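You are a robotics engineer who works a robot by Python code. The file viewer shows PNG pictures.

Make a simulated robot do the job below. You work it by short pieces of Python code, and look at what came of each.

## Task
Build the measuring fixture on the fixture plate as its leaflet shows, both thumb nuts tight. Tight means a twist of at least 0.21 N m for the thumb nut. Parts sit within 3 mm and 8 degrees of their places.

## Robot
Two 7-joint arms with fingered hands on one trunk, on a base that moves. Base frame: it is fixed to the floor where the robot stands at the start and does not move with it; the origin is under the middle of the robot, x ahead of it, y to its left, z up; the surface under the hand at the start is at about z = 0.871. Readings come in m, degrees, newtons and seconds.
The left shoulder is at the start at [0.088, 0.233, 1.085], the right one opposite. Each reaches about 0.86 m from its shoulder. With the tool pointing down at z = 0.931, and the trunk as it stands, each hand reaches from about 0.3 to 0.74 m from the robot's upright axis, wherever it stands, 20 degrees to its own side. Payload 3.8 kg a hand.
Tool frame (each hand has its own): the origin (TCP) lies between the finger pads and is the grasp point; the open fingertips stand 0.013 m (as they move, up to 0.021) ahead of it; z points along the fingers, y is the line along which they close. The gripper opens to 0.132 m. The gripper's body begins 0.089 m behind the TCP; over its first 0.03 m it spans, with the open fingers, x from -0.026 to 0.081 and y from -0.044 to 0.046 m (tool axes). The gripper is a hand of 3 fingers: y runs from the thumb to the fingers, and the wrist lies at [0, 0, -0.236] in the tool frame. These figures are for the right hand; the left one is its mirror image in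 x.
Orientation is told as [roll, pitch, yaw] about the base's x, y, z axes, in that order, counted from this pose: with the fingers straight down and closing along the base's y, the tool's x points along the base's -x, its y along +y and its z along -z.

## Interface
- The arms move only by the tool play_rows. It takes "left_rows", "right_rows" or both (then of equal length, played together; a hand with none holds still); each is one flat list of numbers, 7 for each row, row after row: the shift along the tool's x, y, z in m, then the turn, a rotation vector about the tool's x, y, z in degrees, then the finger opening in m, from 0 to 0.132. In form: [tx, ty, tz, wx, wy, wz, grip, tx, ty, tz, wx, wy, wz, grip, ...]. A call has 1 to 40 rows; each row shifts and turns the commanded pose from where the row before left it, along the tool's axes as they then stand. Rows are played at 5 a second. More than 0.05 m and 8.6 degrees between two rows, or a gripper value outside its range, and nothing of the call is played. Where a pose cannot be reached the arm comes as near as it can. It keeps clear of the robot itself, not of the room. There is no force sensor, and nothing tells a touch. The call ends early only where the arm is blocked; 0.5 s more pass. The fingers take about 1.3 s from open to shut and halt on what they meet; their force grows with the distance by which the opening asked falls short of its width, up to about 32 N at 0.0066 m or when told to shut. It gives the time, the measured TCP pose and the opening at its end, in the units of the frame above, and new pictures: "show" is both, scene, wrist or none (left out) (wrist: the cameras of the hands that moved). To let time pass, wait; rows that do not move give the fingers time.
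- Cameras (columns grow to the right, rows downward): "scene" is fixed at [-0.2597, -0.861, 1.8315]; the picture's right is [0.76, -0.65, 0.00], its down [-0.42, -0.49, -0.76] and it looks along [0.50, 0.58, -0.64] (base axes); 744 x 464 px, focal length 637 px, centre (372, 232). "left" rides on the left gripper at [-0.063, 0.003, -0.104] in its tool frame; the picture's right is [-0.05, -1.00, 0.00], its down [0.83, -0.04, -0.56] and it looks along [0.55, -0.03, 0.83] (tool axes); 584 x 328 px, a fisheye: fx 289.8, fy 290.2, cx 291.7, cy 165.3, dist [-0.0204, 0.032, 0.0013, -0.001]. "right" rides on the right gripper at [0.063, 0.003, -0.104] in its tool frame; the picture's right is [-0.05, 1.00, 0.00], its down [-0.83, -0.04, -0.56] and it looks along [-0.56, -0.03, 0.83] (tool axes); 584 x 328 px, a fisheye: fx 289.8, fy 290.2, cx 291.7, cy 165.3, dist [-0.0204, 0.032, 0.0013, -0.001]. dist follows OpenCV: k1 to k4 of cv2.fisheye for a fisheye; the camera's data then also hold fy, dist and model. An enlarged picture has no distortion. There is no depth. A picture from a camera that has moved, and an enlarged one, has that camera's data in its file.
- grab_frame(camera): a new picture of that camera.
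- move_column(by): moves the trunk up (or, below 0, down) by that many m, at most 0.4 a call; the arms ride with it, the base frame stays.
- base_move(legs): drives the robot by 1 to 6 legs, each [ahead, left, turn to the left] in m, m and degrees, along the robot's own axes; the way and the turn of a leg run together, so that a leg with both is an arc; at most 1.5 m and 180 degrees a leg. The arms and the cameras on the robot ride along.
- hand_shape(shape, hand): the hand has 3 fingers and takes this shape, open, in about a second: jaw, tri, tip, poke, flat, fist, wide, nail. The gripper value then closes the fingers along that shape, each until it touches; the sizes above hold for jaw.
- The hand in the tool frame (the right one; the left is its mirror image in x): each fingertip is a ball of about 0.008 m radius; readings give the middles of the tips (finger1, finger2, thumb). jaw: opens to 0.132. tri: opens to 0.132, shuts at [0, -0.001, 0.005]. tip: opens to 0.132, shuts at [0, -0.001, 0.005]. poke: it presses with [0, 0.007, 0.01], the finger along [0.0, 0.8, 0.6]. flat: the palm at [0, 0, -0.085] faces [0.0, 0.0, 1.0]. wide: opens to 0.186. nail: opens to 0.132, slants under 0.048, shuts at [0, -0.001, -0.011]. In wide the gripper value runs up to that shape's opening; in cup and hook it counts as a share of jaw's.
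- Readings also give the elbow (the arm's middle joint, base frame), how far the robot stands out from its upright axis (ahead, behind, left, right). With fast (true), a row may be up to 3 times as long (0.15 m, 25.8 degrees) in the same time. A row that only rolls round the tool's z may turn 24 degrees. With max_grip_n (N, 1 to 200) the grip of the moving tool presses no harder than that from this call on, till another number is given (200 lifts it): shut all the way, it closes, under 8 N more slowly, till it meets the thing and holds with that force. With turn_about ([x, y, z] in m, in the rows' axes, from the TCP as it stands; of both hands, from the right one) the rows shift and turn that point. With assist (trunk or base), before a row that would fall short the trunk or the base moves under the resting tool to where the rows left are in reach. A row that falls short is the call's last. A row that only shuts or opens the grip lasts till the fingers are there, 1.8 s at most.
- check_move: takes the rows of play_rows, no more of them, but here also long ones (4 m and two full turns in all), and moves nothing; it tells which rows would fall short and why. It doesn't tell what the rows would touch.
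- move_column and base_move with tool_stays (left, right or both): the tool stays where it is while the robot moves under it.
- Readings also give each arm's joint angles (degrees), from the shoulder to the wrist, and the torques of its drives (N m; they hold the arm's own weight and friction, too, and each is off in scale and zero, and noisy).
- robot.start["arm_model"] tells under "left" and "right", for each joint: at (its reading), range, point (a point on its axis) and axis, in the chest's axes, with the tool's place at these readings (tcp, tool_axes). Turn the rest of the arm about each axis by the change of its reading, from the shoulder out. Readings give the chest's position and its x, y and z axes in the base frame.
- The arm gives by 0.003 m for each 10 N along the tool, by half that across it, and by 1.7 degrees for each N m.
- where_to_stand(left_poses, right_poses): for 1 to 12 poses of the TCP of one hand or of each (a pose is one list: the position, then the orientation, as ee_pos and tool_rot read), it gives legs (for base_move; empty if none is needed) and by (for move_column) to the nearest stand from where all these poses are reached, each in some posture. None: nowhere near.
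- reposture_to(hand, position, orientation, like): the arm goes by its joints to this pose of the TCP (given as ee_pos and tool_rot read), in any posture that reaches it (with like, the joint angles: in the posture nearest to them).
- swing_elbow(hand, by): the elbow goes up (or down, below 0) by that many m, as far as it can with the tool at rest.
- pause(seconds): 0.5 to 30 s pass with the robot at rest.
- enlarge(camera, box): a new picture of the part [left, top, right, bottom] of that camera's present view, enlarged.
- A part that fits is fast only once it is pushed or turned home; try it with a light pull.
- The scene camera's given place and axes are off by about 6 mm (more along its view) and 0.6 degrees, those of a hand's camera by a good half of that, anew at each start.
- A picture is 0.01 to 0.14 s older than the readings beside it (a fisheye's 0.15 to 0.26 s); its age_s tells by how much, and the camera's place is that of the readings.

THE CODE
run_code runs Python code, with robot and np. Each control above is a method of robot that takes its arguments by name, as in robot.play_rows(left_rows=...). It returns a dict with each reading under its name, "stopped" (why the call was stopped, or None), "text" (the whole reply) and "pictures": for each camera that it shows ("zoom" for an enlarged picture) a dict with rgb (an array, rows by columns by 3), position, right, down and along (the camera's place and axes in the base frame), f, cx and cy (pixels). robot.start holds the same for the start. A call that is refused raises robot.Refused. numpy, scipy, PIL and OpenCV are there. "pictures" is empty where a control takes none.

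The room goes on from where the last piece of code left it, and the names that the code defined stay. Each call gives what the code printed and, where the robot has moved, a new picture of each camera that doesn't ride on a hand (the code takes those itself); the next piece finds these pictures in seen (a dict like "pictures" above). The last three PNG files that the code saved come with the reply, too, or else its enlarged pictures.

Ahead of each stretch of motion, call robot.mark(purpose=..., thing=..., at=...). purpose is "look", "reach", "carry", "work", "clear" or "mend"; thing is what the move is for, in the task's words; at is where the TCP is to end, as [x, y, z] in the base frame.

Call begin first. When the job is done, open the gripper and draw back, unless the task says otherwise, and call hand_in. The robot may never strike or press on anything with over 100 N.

Request:
begin()

```text
The code runs in /workdir/runs/start0.
time_s: 0.0
left_ee_pos: [0.4384, 0.0034, 0.987]
left_tool_rot: [0.0, 0.0, 0.0]
left_opening: 0.1317
left_shape: jaw
left_fingertips: [[-0.012, 0.0737, 0.0046], [0.0118, 0.0739, 0.0049], [0.0001, -0.0751, 0.0044]]
left_joint angles: [124.8, 43.4, -65.9, 100.4, -74.8, 100.3, -2.8]
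left_joint torques: [15.68, 3.71, 5.32, -0.94, 0.31, -0.15, 0.02]
left_elbow: [0.396, 0.2919, 1.1654]
right_ee_pos: [0.306, -0.3167, 1.1459]
right_tool_rot: [0.0, 0.0, 0.0]
right_opening: 0.132
right_shape: jaw
right_fingertips: [[0.0124, 0.0739, 0.0048], [-0.0116, 0.0739, 0.0045], [0.0002, -0.0751, 0.0042]]
right_joint angles: [53.8, 139.5, 5.9, 111.5, -33.9, 101.3, 123.7]
right_joint torques: [3.44, 5.88, 2.83, -3.7, -0.12, -0.01, 0.03]
right_elbow: [0.0567, -0.4643, 1.3028]
trunk travel left (down, up): [-0.375, 0.107]
robot x, y, heading: [-0.0011, -0.0012, -0.1]
stands out: [0.527, 0.28, 0.351, 0.542]
chest position: [0.0412, 0.0007, 1.0749]
chest axes: [[0.8929, 0.0, -0.4503], [0.0, 1.0, 0.0], [0.4503, 0.0, 0.8929]]
at 0 s; pictures: scene
```

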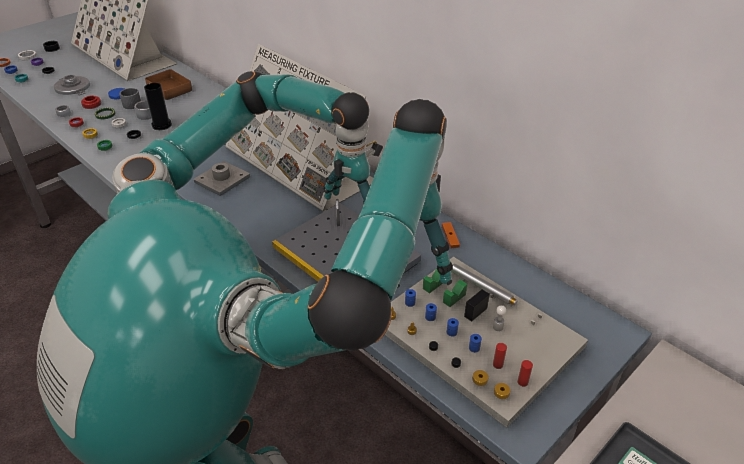

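```python
from PIL import Image
import json
print(robot.start.keys())
print({k:v for k,v in robot.start.items() if k not in('pictures','text')})
def save(p,name,scale=1):
    im=Image.fromarray(p['rgb'])
    if scale!=1: im=im.resize((int(im.width*scale),int(im.height*scale)),Image.LANCZOS)
    im.save(name)
z=robot.enlarge(camera='scene',box=[220,40,380,210]); save(z['pictures']['zoom'],'a.png')
print({k:v for k,v in z['pictures']['zoom'].items() if k!='rgb'}, z['pictures']['zoom']['rgb'].shape)
l=robot.grab_frame(camera='left'); save(l['pictures']['left'],'l.png',2)
r=robot.grab_frame(camera='right'); save(r['pictures']['right'],'r.png',2)
print({k:v for k,v in l['pictures']['left'].items() if k!='rgb'})
```

```text
dict_keys(['stopped', 'text', 'time_s', 'left_ee_pos', 'left_tool_rot', 'left_opening', 'left_shape', 'left_fingertips', 'left_joint angles', 'left_joint torques', 'left_elbow', 'right_ee_pos', 'right_tool_rot', 'right_opening', 'right_shape', 'right_fingertips', 'right_joint angles', 'right_joint torques', 'right_elbow', 'trunk travel left (down, up)', 'robot x, y, heading', 'stands out', 'chest position', 'chest axes', 'pictures', 'arm_model'])
{'stopped': None, 'time_s': 0.0, 'left_ee_pos': [0.4384, 0.0034, 0.987], 'left_tool_rot': [0.0, 0.0, 0.0], 'left_opening': 0.1317, 'left_shape': 'jaw', 'left_fingertips': [[-0.012, 0.0737, 0.0046], [0.0118, 0.0739, 0.0049], [0.0001, -0.0751, 0.0044]], 'left_joint angles': [124.8, 43.4, -65.9, 100.4, -74.8, 100.3, -2.8], 'left_joint torques': [15.68, 3.71, 5.32, -0.94, 0.31, -0.15, 0.02], 'left_elbow': [0.396, 0.2919, 1.1654], 'right_ee_pos': [0.306, -0.3167, 1.1459], 'right_tool_rot': [0.0, 0.0, 0.0], 'right_opening': 0.132, 'right_shape': 'jaw', 'right_fingertips': [[0.0124, 0.0739, 0.0048], [-0.0116, 0.0739, 0.0045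], [0.0002, -0.0751, 0.0042]], 'right_joint angles': [53.8, 139.5, 5.9, 111.5, -33.9, 101.3, 123.7], 'right_joint torques': [3.44, 5.88, 2.83, -3.7, -0.12, -0.01, 0.03], 'right_elbow': [0.0567, -0.4643, 1.3028], 'trunk travel left (down, up)': [-0.375, 0.107], 'robot x, y, heading': [-0.0011, -0.0012, -0.1], 'stands out': [0.527, 0.28, 0.351, 0.542], 'chest position': [0.0412, 0.0007, 1.0749], 'chest axes': [[0.8929, 0.0, -0.4503], [0.0, 1.0, 0.0], [0.4503, 0.0, 0.8929]], 'arm_model': {'left': {'at': [124.76, 43.45, -65.91, 100.44, -74.8, 100.26, -2.85], 'range': [[-66.0, 170.0], [-23.0, 147.0], [-147.0, 147.0], [2.0, 144.0], [-164.0, 164.0], [-115.0, 115.0], [-172.0, 172.0]], 'point': [[0.02, 0.1739, 0.0], [0.0368, 0.2334, 0.0306], [0.108, 0.2597, 0.0905], [0.2772, 0.2929, 0.239], [0.2958, 0.2021, 0.2759], [0.2885, 0.0033, 0.3126], [0.3132, 0.0033, 0.2635]], 'axis': [[0.0, -0.9553, -0.2955], [-0.5701, -0.2428, 0.7849], [-0.7368, -0.2716, -0.6192], [0.6688, -0.1585, -0.7264], [0.036, 0.9828, -0.1812], [0.8919, 0.0502, 0.4494], [-0.45, -0.0001, 0.893]], 'slides': [False, False, False, False, False, False, False], 'tcp': [0.3948, 0.0033, 0.1015], 'tool_axes': [[-0.893, -0.0005, -0.45], [-0.0005, 1.0, -0.0002], [0.45, 0.0001, -0.893]]}, 'right': {'at': [53.76, 139.49, 5.9, 111.46, -33.85, 101.28, 123.75], 'range': [[-66.0, 170.0], [-23.0, 147.0], [-147.0, 147.0], [2.0, 144.0], [-164.0, 164.0], [-115.0, 115.0], [-172.0, 172.0]], 'point': [[0.02, -0.1739, 0.0], [0.0365, -0.2405, 0.008], [-0.0052, -0.3095, 0.0613], [-0.0872, -0.4617, 0.2094], [-0.0325, -0.4262, 0.2849], [0.0969, -0.3159, 0.3946], [0.1217, -0.3159, 0.3455]], 'axis': [[0.0, -0.9553, 0.2955], [-0.5912, -0.2383, -0.7705], [-0.431, -0.7142, 0.5516], [-0.7389, 0.6301, 0.2386], [0.6397, 0.5449, 0.5421], [-0.4958, 0.8315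, -0.2507], [0.4509, -0.0003, -0.8926]], 'slides': [False, False, False, False, False, False, False], 'tcp': [0.2035, -0.3159, 0.1836], 'tool_axes': [[-0.8926, 0.0, -0.4509], [0.0001, 1.0, -0.0002], [0.4509, -0.0003, -0.8926]]}}}
{'position': array([-0.2597, -0.861 ,  1.8315]), 'right': array([ 0.7592, -0.6509,  0.    ]), 'down': array([-0.4198, -0.4896, -0.7643]), 'along': array([ 0.4974,  0.5802, -0.6449]), 'f': 1739.8, 'cx': 568.5, 'cy': 524.0, 'age_s': 0.079} (464, 744, 3)
{'position': array([0.5024, 0.0069, 1.0912]), 'right': array([ 5.220e-02, -9.986e-01, -7.000e-04]), 'down': array([-0.831 , -0.0438,  0.5547]), 'along': array([-0.5539, -0.0284, -0.8321]), 'f': 289.8, 'cx': 291.7, 'cy': 165.3, 'fy': 290.2, 'dist': array([-0.0204,  0.032 ,  0.0013, -0.001 ]), 'model': 'fisheye', 'age_s': 0.224}
at 0 s; pictures: a.png, l.png, r.png
```

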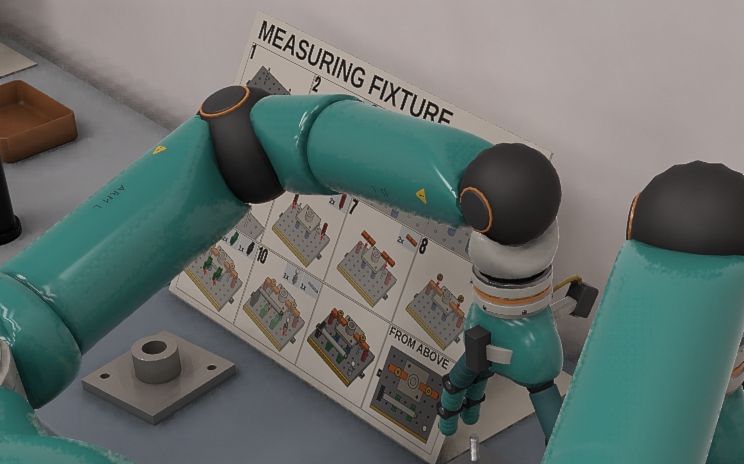

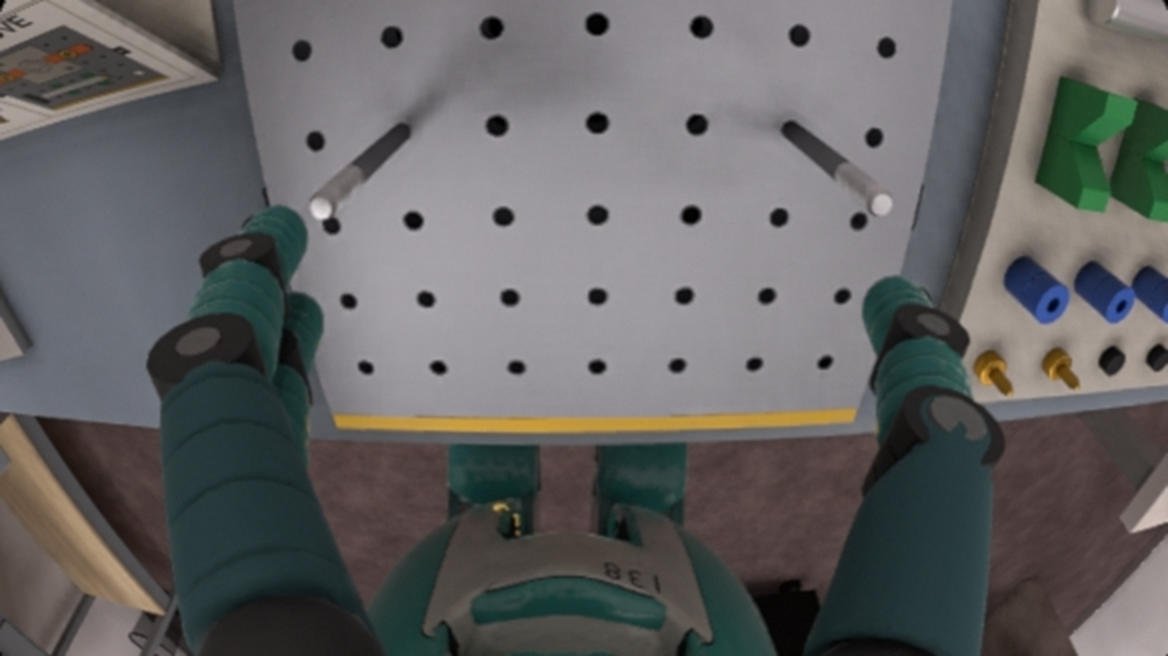

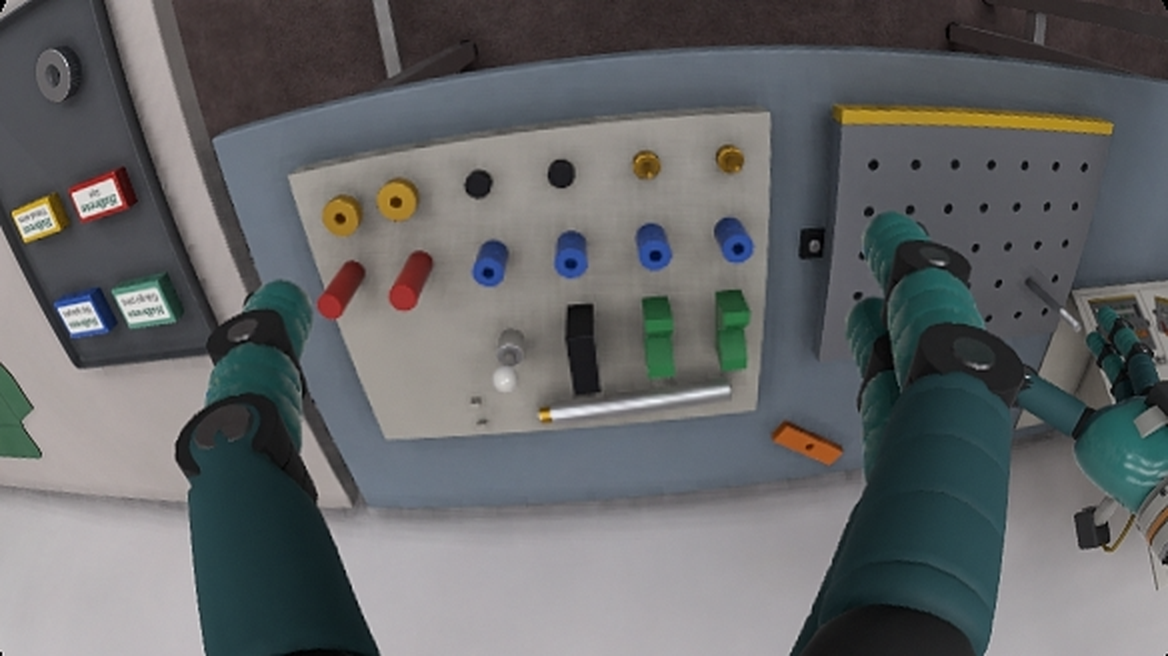

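```python
def zoom(cam,box,name=None):
    z=robot.enlarge(camera=cam,box=[int(round(b)) for b in box])['pictures']['zoom']
    if name: save(z,name)
    return z
zoom('scene',[220,125,344,202],'a.png')
zoom('scene',[380,240,600,400],'b.png')
zoom('right',[140,40,400,230],'c.png')
```

```text
at 0 s; pictures: a.png, b.png, c.png
```

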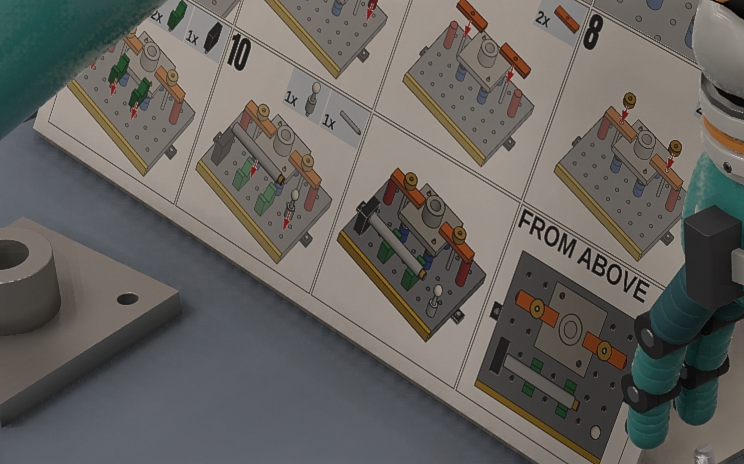

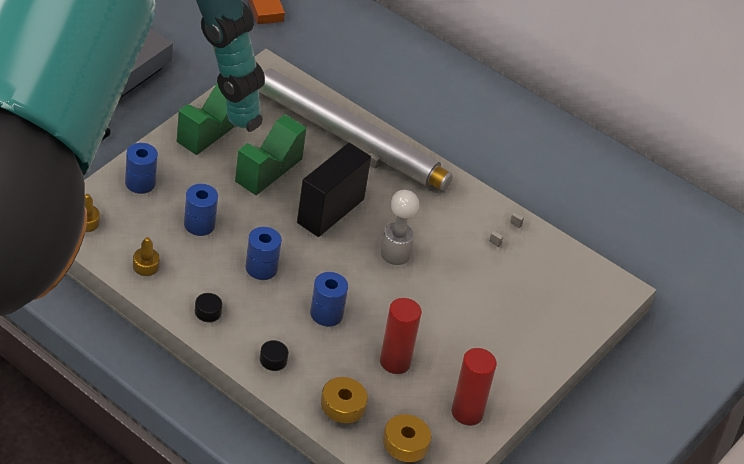

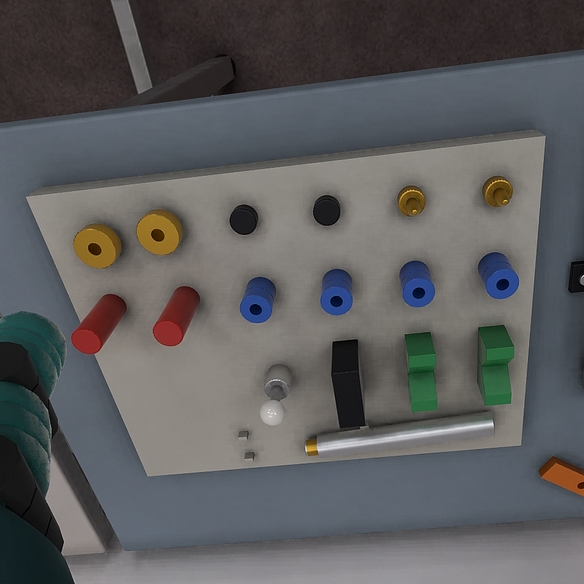

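```python
import cv2
from scipy.spatial.transform import Rotation as Rot
np.set_printoptions(precision=4,suppress=True,linewidth=160)
def ray(p,u,v):
    if p.get('model')=='fisheye':
        K=np.array([[p['f'],0,p['cx']],[0,p['fy'],p['cy']],[0,0,1.]])
        x,y=cv2.fisheye.undistortPoints(np.array([[[u,v]]],float),K,np.array(p['dist'],float))[0,0]
    else:
        x=(u-p['cx'])/p['f']; y=(v-p['cy'])/p.get('fy',p['f'])
    d=np.array(p['right'])*x+np.array(p['down'])*y+np.array(p['along'])
    return np.array(p['position'],float),d/np.linalg.norm(d)
def onz(p,u,v,z):
    o,d=ray(p,u,v); return o+d*(z-o[2])/d[2]
def proj(p,X):
    X=np.atleast_2d(np.array(X,float))-np.array(p['position'])
    c=np.stack([X@np.array(p['right']),X@np.array(p['down']),X@np.array(p['along'])],1)
    if p.get('model')=='fisheye':
        r=np.hypot(c[:,0],c[:,1]); th=np.arctan2(r,c[:,2]); k=p['dist']
        td=th*(1+k[0]*th**2+k[1]*th**4+k[2]*th**6+k[3]*th**8)
        s=td/np.maximum(r,1e-12)
        return np.stack([p['f']*c[:,0]*s+p['cx'],p['fy']*c[:,1]*s+p['cy']],1).squeeze()
    return np.stack([p['f']*c[:,0]/c[:,2]+p['cx'],p.get('fy',p['f'])*c[:,1]/c[:,2]+p['cy']],1).squeeze()
def tri(rays):
    A=np.zeros((3,3));b=np.zeros(3)
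    for o,d in rays:
        M=np.eye(3)-np.outer(d,d);A+=M;b+=M@o
    X=np.linalg.solve(A,b)
    return X,[float(np.linalg.norm((np.eye(3)-np.outer(d,d))@(X-o))) for o,d in rays]
S0=robot.start['pictures']['scene']; L0=l['pictures']['left']; R0=r['pictures']['right']
for n,uv in dict(leafBL=(226,147),leafBR=(321,210),wp=(222,180),strap=(451,235),trayFR=(507,425),trayBR=(587,340),tableBR=(648,332),plateFL=(273,244)).items():
    print(n,onz(S0,*uv,0.853))
for uv in [(597,24),(597,123),(597,215),(597,297),(597,367),(302,50),(886,47),(366,367),(825,362),(404,130),(789,127)]:
    print(uv,onz(L0,uv[0]/2-.25,uv[1]/2-.25,0.871))
zoom('left',[0,0,120,80],'a.png')
zoom('right',[370,190,450,250],'b.png')
zoom('scene',[170,130,290,210],'c.png')
```

```text
leafBL [0.4242 0.5709 0.853 ]
leafBR [0.454 0.166 0.853]
wp [0.3332 0.4379 0.853 ]
strap [ 0.6298 -0.1108  0.853 ]
trayFR [ 0.3333 -0.5326  0.853 ]
trayBR [ 0.6025 -0.5101  0.853 ]
tableBR [ 0.713  -0.5776  0.853 ]
plateFL [0.2918 0.1365 0.853 ]
(597, 24) [0.4901 0.0016 0.871 ]
(597, 123) [ 0.4515 -0.0006  0.871 ]
(597, 215) [ 0.4129 -0.003   0.871 ]
(597, 297) [ 0.3741 -0.0054  0.871 ]
(597, 367) [ 0.3356 -0.0079  0.871 ]
(302, 50) [0.4829 0.1174 0.871 ]
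(886, 47) [ 0.4976 -0.1135  0.871 ]
(366, 367) [0.3284 0.1078 0.871 ]
(825, 362) [ 0.3435 -0.1234  0.871 ]
(404, 130) [0.4474 0.0754 0.871 ]
(789, 127) [ 0.4575 -0.0771  0.871 ]
at 0 s; pictures: a.png, b.png, c.png
```

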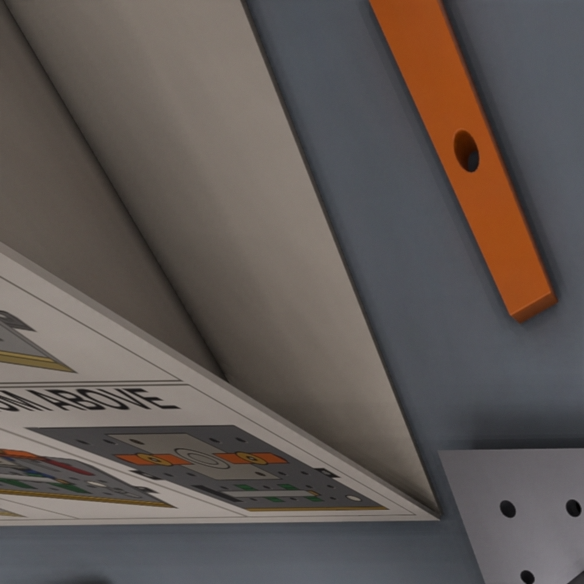

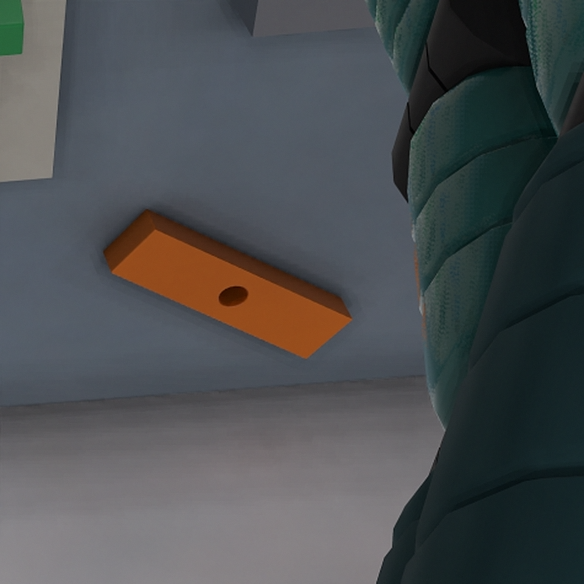

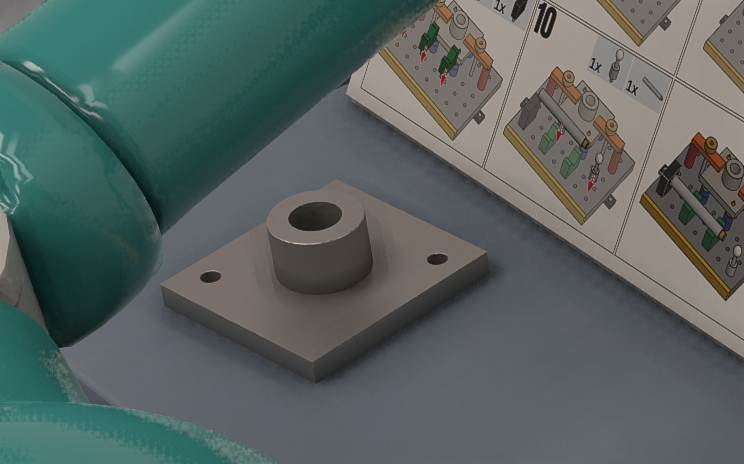

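```python
BL=onz(S0,226,147,0.853);BR=onz(S0,321,210,0.853)
e=(BR-BL)/np.linalg.norm(BR-BL)
for B,uv in((BL,(259,45)),(BR,(367,97))):
    o,d=ray(S0,*uv); t=((B-o)@e)/(d@e); print(o+t*d)
RZ=np.diag([-1.,1,-1])
def Rm(rpy): return Rot.from_euler('xyz',rpy,degrees=True).as_matrix()@RZ
def rpy_of(R): return Rot.from_matrix(R@RZ.T).as_euler('xyz',degrees=True)
last=robot.start
cmd={h:[np.array(last[h+'_ee_pos']),Rm(last[h+'_tool_rot']),0.132] for h in('left','right')}
def rows_from(p0,R0_,poses):
    rows=[];p=p0;R=R0_
    for (q,Q,g) in poses:
        rows+=list(R.T@(q-p))+list(np.degrees(Rot.from_matrix(R.T@Q).as_rotvec()))+[float(g)]
        p,R=q,Q
    return [float(x) for x in rows]
AM=robot.start['arm_model']
def fk(h,q,rd):
    m=AM[h];T=np.eye(4);pts=[]
    for i in range(7):
        a=np.array(m['axis'][i]);c=np.array(m['point'][i])
        pts.append(T[:3,:3]@c+T[:3,3])
        Ri=Rot.from_rotvec(a/np.linalg.norm(a)*np.radians(q[i]-m['at'][i])).as_matrix()
        Ti=np.eye(4);Ti[:3,:3]=Ri;Ti[:3,3]=c-Ri@c;T=T@Ti
    C=np.array(rd['chest axes']).T;c0=np.array(rd['chest position'])
    return C@(T[:3,:3]@np.array(m['tcp'])+T[:3,3])+c0, C@T[:3,:3]@np.array(m['tool_axes']).T,[C@x+c0 for x in pts]
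for h in('left','right'): print(fk(h,last[h+'_joint angles'],last))
for yaw in (170,-170,130,-130):
  for tgt in ([0.27,0.38,1.03],):
    N=12;p0,R0_,_=cmd['left']
    poses=[(p0+(np.array(tgt)-p0)*i/N,Rm([0,0,yaw*i/N]),0.132) for i in range(1,N+1)]
    c=robot.check_move(left_rows=rows_from(p0,R0_,poses));print(yaw,c['text'])
```

```text
[0.5759 0.5821 1.1081]
[0.6154 0.1779 1.1032]
(array([0.4394, 0.0038, 0.988 ]), array([[-1.    , -0.001 ,  0.    ],
       [-0.001 ,  1.    ,  0.0005],
       [-0.    ,  0.0004, -1.    ]]), [array([0.0591, 0.1746, 1.0659]), array([0.0878, 0.2341, 1.0857]), array([0.1784, 0.2603, 1.1071]), array([0.3964, 0.2933, 1.1636]), array([0.4295, 0.2025, 1.1883]), array([0.4394, 0.0037, 1.2244]), array([0.4394, 0.0037, 1.1694])])
(array([ 0.3055, -0.3153,  1.1472]), array([[-1.    , -0.0012,  0.0011],
       [-0.0012,  1.    , -0.0017],
       [-0.0011, -0.0016, -1.    ]]), [array([ 0.0591, -0.1732,  1.0659]), array([ 0.0774, -0.2398,  1.0656]), array([ 0.0641, -0.3088,  1.132 ]), array([ 0.0575, -0.461 ,  1.3011]), array([ 0.1403, -0.4254,  1.3439]), array([ 0.3052, -0.315 ,  1.3836]), array([ 0.3052, -0.3151,  1.3286])])
170 every row is in reach
left fingertips at the last pose, as now bent (base frame): [[0.246, 0.309, 1.025], [0.27, 0.305, 1.025], [0.283, 0.454, 1.026]]
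-170 left hand would fall short: row 11, 12 (row 11: joint 6, 7 at its end (1 is at the shoulder); short by 0.025 m and 10.0 degrees; another posture of the arm reaches the last pose; with assist the robot looks for a place from which the rows are in reach)
left fingertips at the last pose, as now bent (base frame): [[0.272, 0.305, 1.025], [0.296, 0.309, 1.025], [0.258, 0.454, 1.026]]
130 every row is in reach
left fingertips at the last pose, as now bent (base frame): [[0.206, 0.341, 1.025], [0.222, 0.323, 1.025], [0.328, 0.428, 1.026]]
-130 every row is in reach
left fingertips at the last pose, as now bent (base frame): [[0.32, 0.323, 1.025], [0.335, 0.342, 1.025], [0.213, 0.428, 1.026]]
at 0 s; pictures: scene
```

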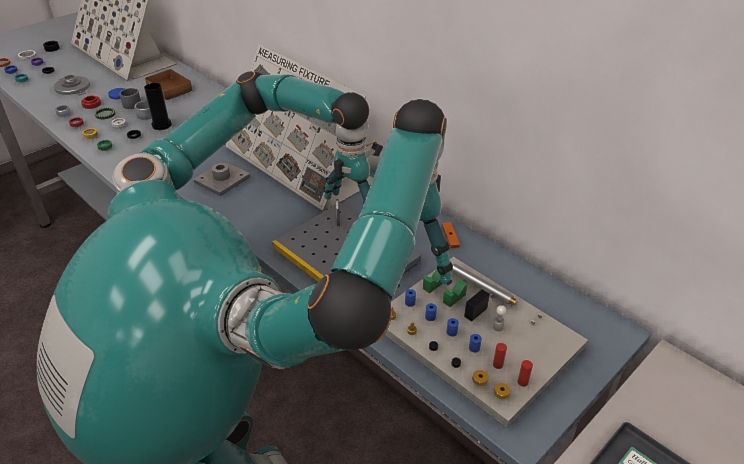

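```python
from scipy.spatial.transform import Slerp
def path(h,wps,v=0.04,w=8.0,blend=0.03,vend=None,start=None):
    """wps: list of (pos,R,grip[,vmax]); returns poses one per row, corners rounded"""
    p0,R0_,g0=start if start is not None else cmd[h]
    P=[np.array(p0,float)];Q=[R0_];G=[g0];V=[v]
    for x in wps:
        P.append(np.array(x[0],float));Q.append(Q[-1] if x[1] is None else x[1]);G.append(G[-1] if x[2] is None else x[2]);V.append(x[3] if len(x)>3 else v)
    dp=[];dq=[];dg=[];dv=[]
    for i in range(1,len(P)):
        rv=Rot.from_matrix(Q[i-1].T@Q[i]).as_rotvec()
        cost=max(np.linalg.norm(P[i]-P[i-1])/V[i],np.degrees(np.linalg.norm(rv))/w,abs(G[i]-G[i-1])/0.03,1e-3)
        n=max(2,int(cost*40))
        for k in range(0 if i==1 else 1,n+1):
            s=k/n;dp.append(P[i-1]+(P[i]-P[i-1])*s);dq.append(Q[i-1]@Rot.from_rotvec(rv*s).as_matrix());dg.append(G[i-1]+(G[i]-G[i-1])*s)
    dp=np.array(dp);M=len(dp)   # 40 samples per row at full speed
    if blend and len(P)>2:
        k=int(min(40*blend/v,M//4))
        if k>1:
            pad=np.vstack([2*dp[0]-dp[k:0:-1],dp,2*dp[-1]-dp[-2:-k-2:-1]])
            ker=np.ones(2*k+1)/(2*k+1)
            dp=np.stack([np.convolve(pad[:,j],ker,'valid') for j in range(3)],1)
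    L=(M-1)/40.
    N=int(np.ceil(L+(1.0 if L>1.5 else 0)-1e-6));N=max(N,1)
    wts=np.ones(N)
    if N>=3: wts[0]=wts[-1]=0.5
    s=np.cumsum(wts)/wts.sum()
    out=[]
    for t in s:
        i=int(round(t*(M-1)));out.append((dp[i].copy(),dq[i],dg[i]))
    out[-1]=(P[-1],Q[-1],G[-1])
    return out
LOG=[]
def play(show=None,check=False,**kw):
    global last
    args={};hs=[h for h in('left','right') if h in kw]
    ps={h:list(kw.pop(h)) for h in hs}
    n=max(len(x) for x in ps.values())
    for h in hs: ps[h]+= [ps[h][-1]]*(n-len(ps[h]))
    if check:
        return robot.check_move(**{h+'_rows':rows_from(cmd[h][0],cmd[h][1],ps[h]) for h in hs})['text']
    for i0 in range(0,n,40):
        args={h+'_rows':rows_from(cmd[h][0],cmd[h][1],ps[h][i0:i0+40]) for h in hs}
        if show and i0+40>=n: args['show']=show
        res=robot.play_rows(**args,**kw);last=res
        for h in hs:
            e=ps[h][i0:i0+40][-1];cmd[h]=[np.array(e[0]),e[1],e[2]]
        if res['stopped']: print('STOPPED',res['stopped']);break
    for h in hs:
        print(h,'t',res['time_s'],'pos',res[h+'_ee_pos'],'err mm',np.round((np.array(res[h+'_ee_pos'])-cmd[h][0])*1e3,1),'rot',res[h+'_tool_rot'],'open',res[h+'_opening'],'q',res[h+'_joint angles'])
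    return res
tgt=np.array([0.295,0.375,1.07])
Rl=Rm([0,20,180])
print(Rl[:,2])
ps=path('left',[([0.385,0.14,1.04],Rm([0,7,70]),None),(tgt,Rl,None)])
print(len(ps),play(left=ps,check=True))
```

```text
[ 0.342  -0.     -0.9397]
24 every row is in reach
left fingertips at the last pose, as now bent (base frame): [[0.286, 0.301, 1.061], [0.309, 0.301, 1.069], [0.297, 0.45, 1.066]]
at 0 s; pictures: scene
```

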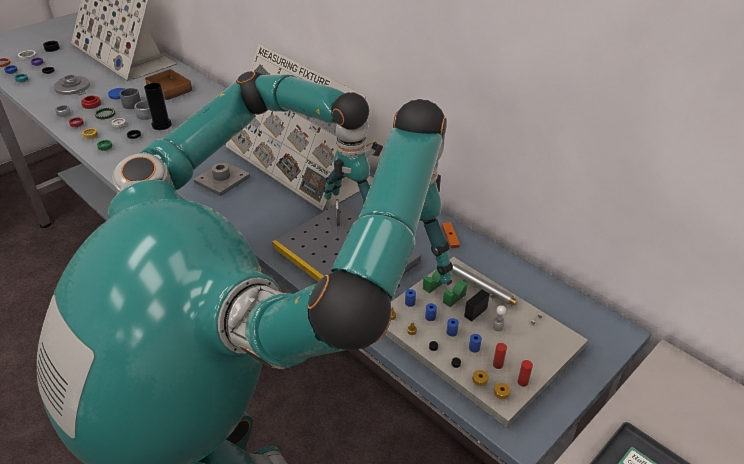

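```python
def zat(cam,p,X,half,name=None):
    u,v=proj(p,X); H,W=p['rgb'].shape[:2]
    u=np.clip(u,half,W-half);v=np.clip(v,half,H-half)
    z=zoom(cam,[u-half,v-half,u+half,v+half],name)
    z['ee']={h:(np.array(last[h+'_ee_pos']),Rm(last[h+'_tool_rot'])) for h in('left','right')};z['cam']=cam
    return z
Z={}
Z['L0_plate']=zat('left',L0,[0.41,0,0.871],150,'a.png')
Z['L0_l']=zat('left',L0,[0.447,0.075,0.90],70)
Z['L0_r']=zat('left',L0,[0.457,-0.077,0.90],70)
Z['L0_c']=zat('left',L0,[0.43,0,0.871],80)
Z['L0_f']=zat('left',L0,[0.36,0,0.871],80)
Z['L0_tray']=zat('left',L0,[0.40,-0.25,0.88],70,'b.png')
Z['L0_strap']=zoom('left',[40,0,160,80],'c.png')
for k,X in dict(a=[0.36,-0.24,0.88],b=[0.36,-0.36,0.88],c=[0.36,-0.47,0.88],d=[0.48,-0.24,0.88],e=[0.48,-0.38,0.88],p=[0.36,-0.04,0.871],s=[0.62,-0.13,0.86]).items():
    Z['R0_'+k]=zat('right',R0,X,50)
print({k:v for k,v in Z['L0_plate'].items() if k not in('rgb','ee')})
```

```text
{'position': array([0.5024, 0.0069, 1.0912]), 'right': array([ 0.0522, -0.9986, -0.0007]), 'down': array([-0.831 , -0.0438,  0.5547]), 'along': array([-0.5539, -0.0284, -0.8321]), 'f': 447.5, 'cx': 286.3, 'cy': 327.5, 'age_s': 0.224, 'cam': 'left'}
at 0 s; pictures: a.png, b.png, c.png
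```

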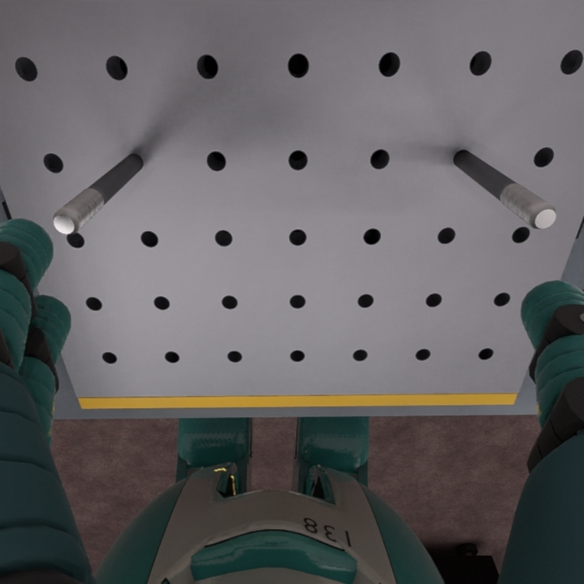

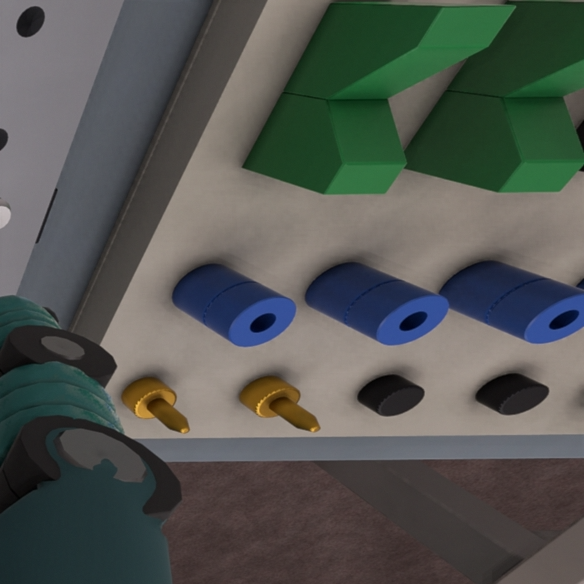

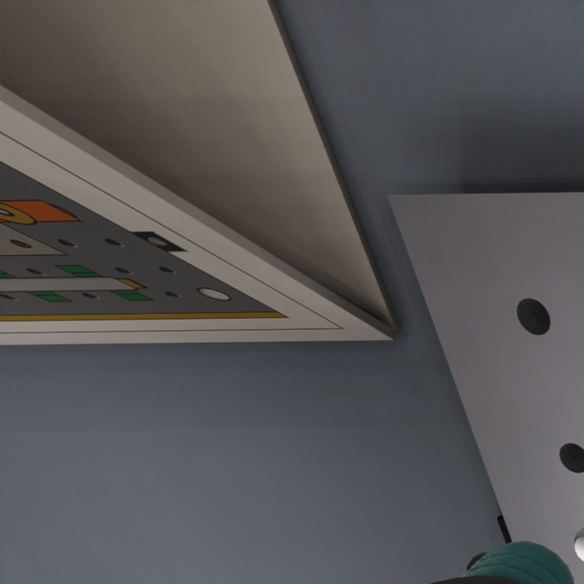

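```python
Z['L0_strap']=zoom('left',[0,0,120,80])
Z['L0_strap2']=zoom('left',[0,0,160,60])
Z['L0_strap3']=zoom('left',[20,0,80,30])
robot.mark(purpose='look',thing='leaflet',at=[float(x) for x in tgt])
res=play(left=ps,show='wrist')
L1=res['pictures']['left'];save(L1,'a.png',2)
save(Z['L0_strap2'],'b.png')
```

```text
left t 5.2 pos [0.2953, 0.3745, 1.0718] err mm [ 0.3 -0.5  1.8] rot [0.2, 20.1, -179.9] open 0.1317 q [128.9, 134.4, -58.1, 137.5, -58.4, 97.5, 128.5]
at 5 s; pictures: scene, a.png, b.png
```

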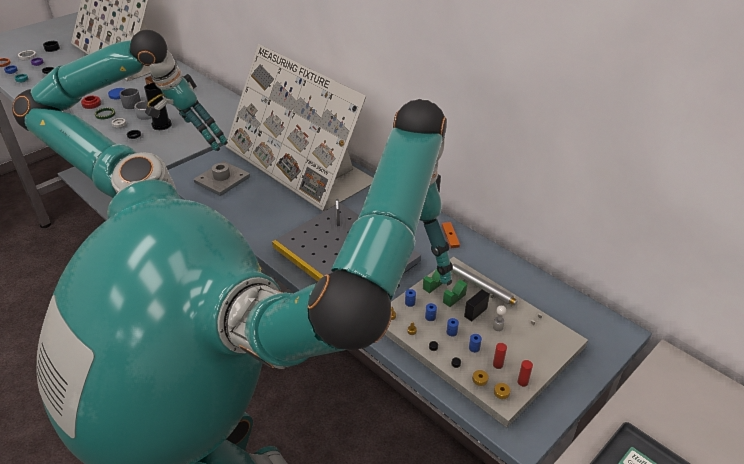

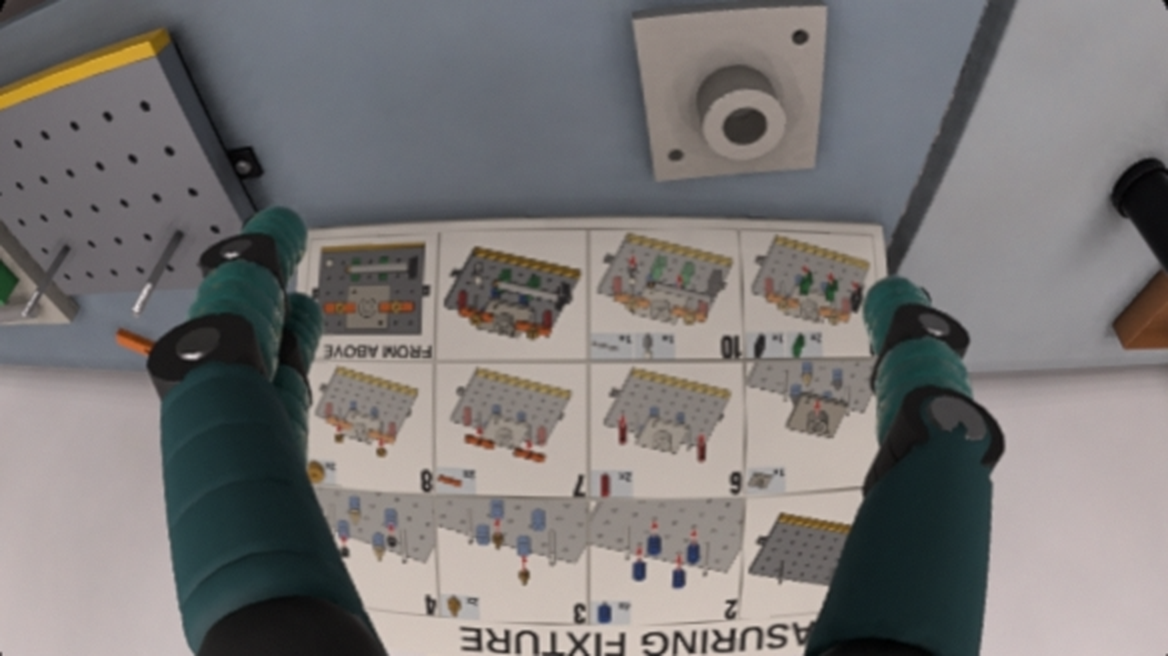

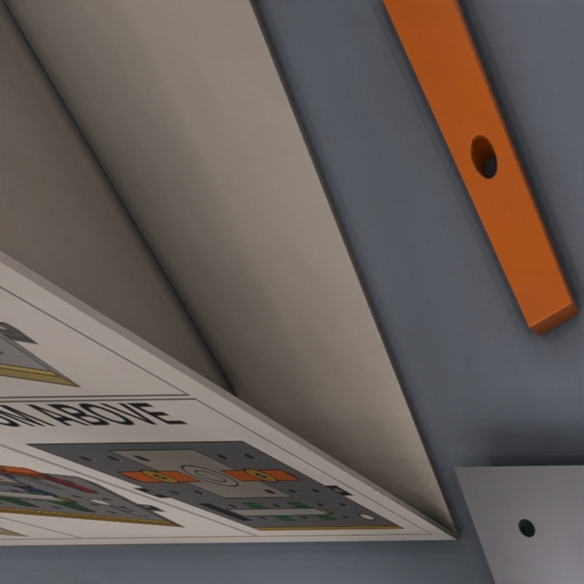

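```python
def panel(box,name):
    z=zoom('left',box); Image.fromarray(z['rgb'][::-1,::-1]).resize((1000,1000),Image.LANCZOS).save(name); return z
P2=panel([293,240,373,320],'a.png')
P3=panel([216,238,296,318],'b.png')
P4=panel([148,236,228,316],'c.png')
```

```text
at 5 s; pictures: a.png, b.png, c.png
```

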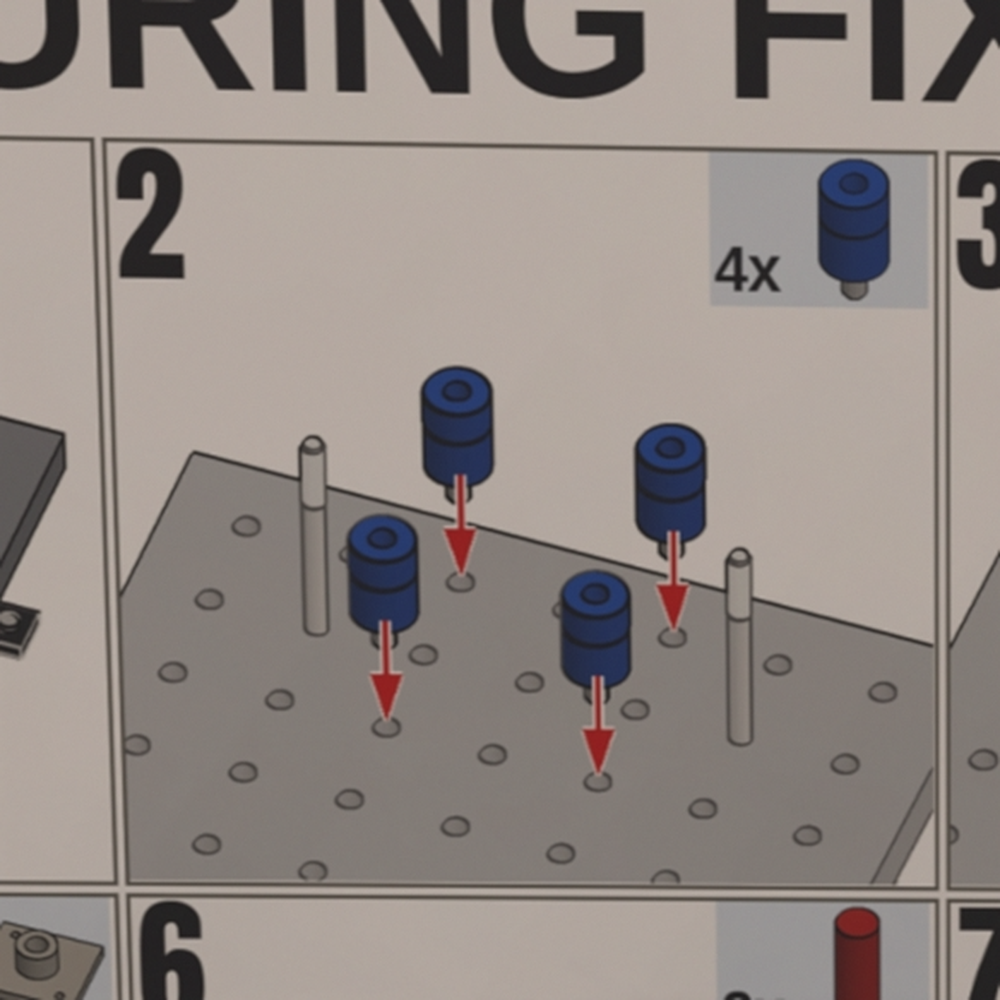

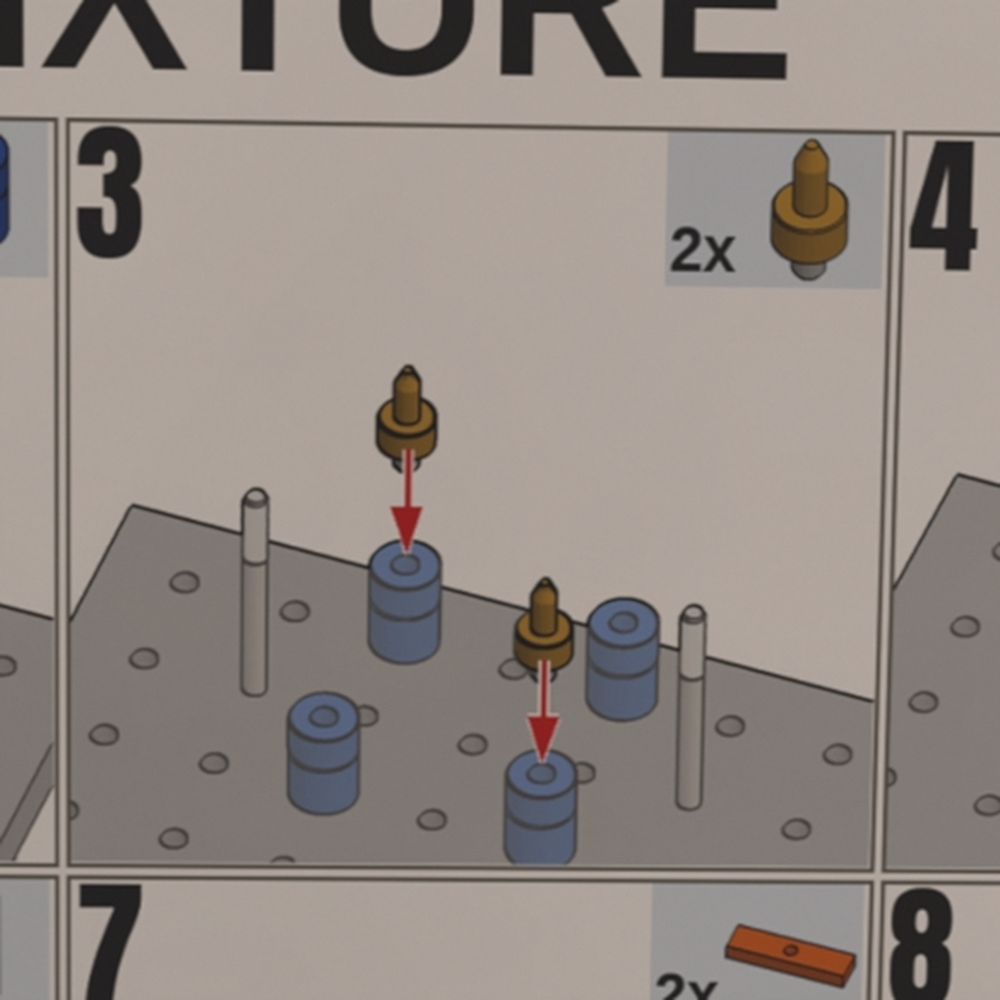

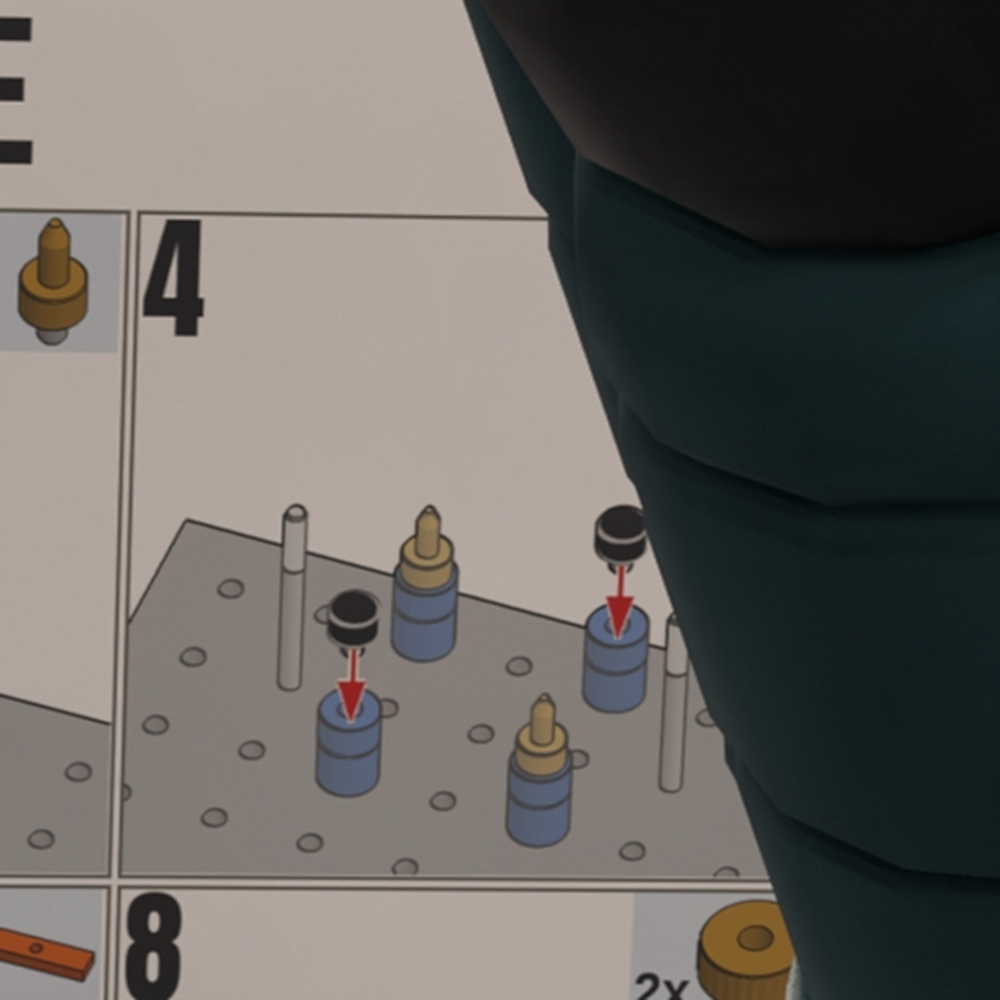

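```python
PA=panel([152,112,220,180],'a.png')
PF=panel([216,108,296,188],'b.png')
P10=panel([293,106,373,186],'c.png')
```

```text
at 5 s; pictures: a.png, b.png, c.png
```

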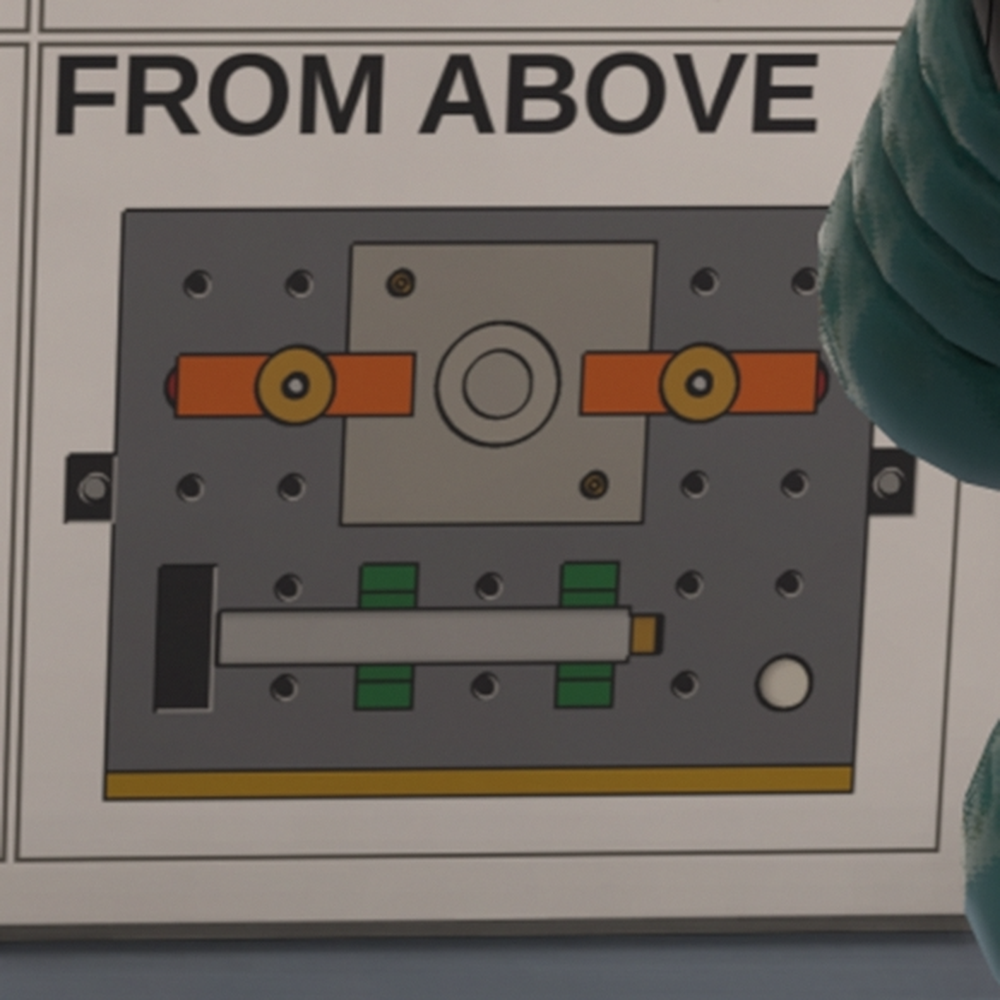

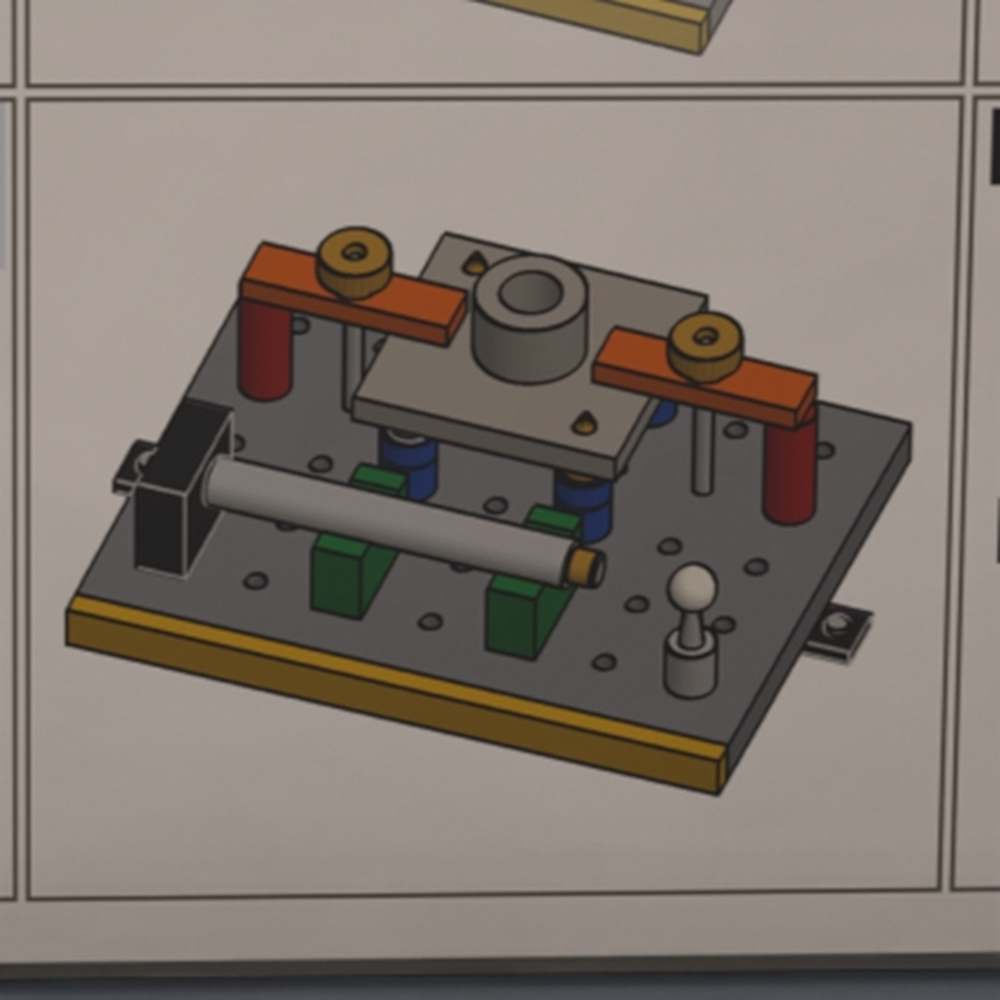

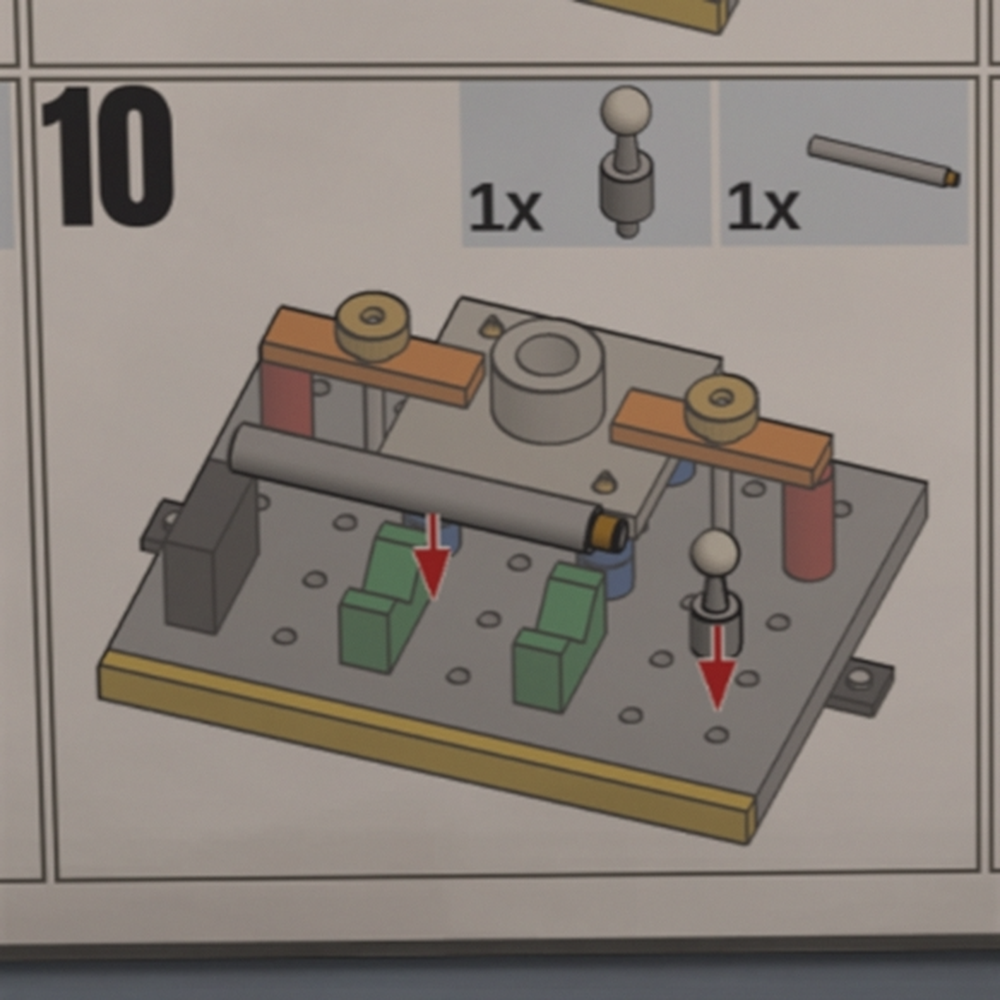

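```python
P5=panel([368,174,444,250],'a.png')
P6=panel([293,174,373,254],'b.png')
P9=panel([368,108,444,184],'c.png')
```

```text
at 5 s; pictures: a.png, b.png, c.png
```

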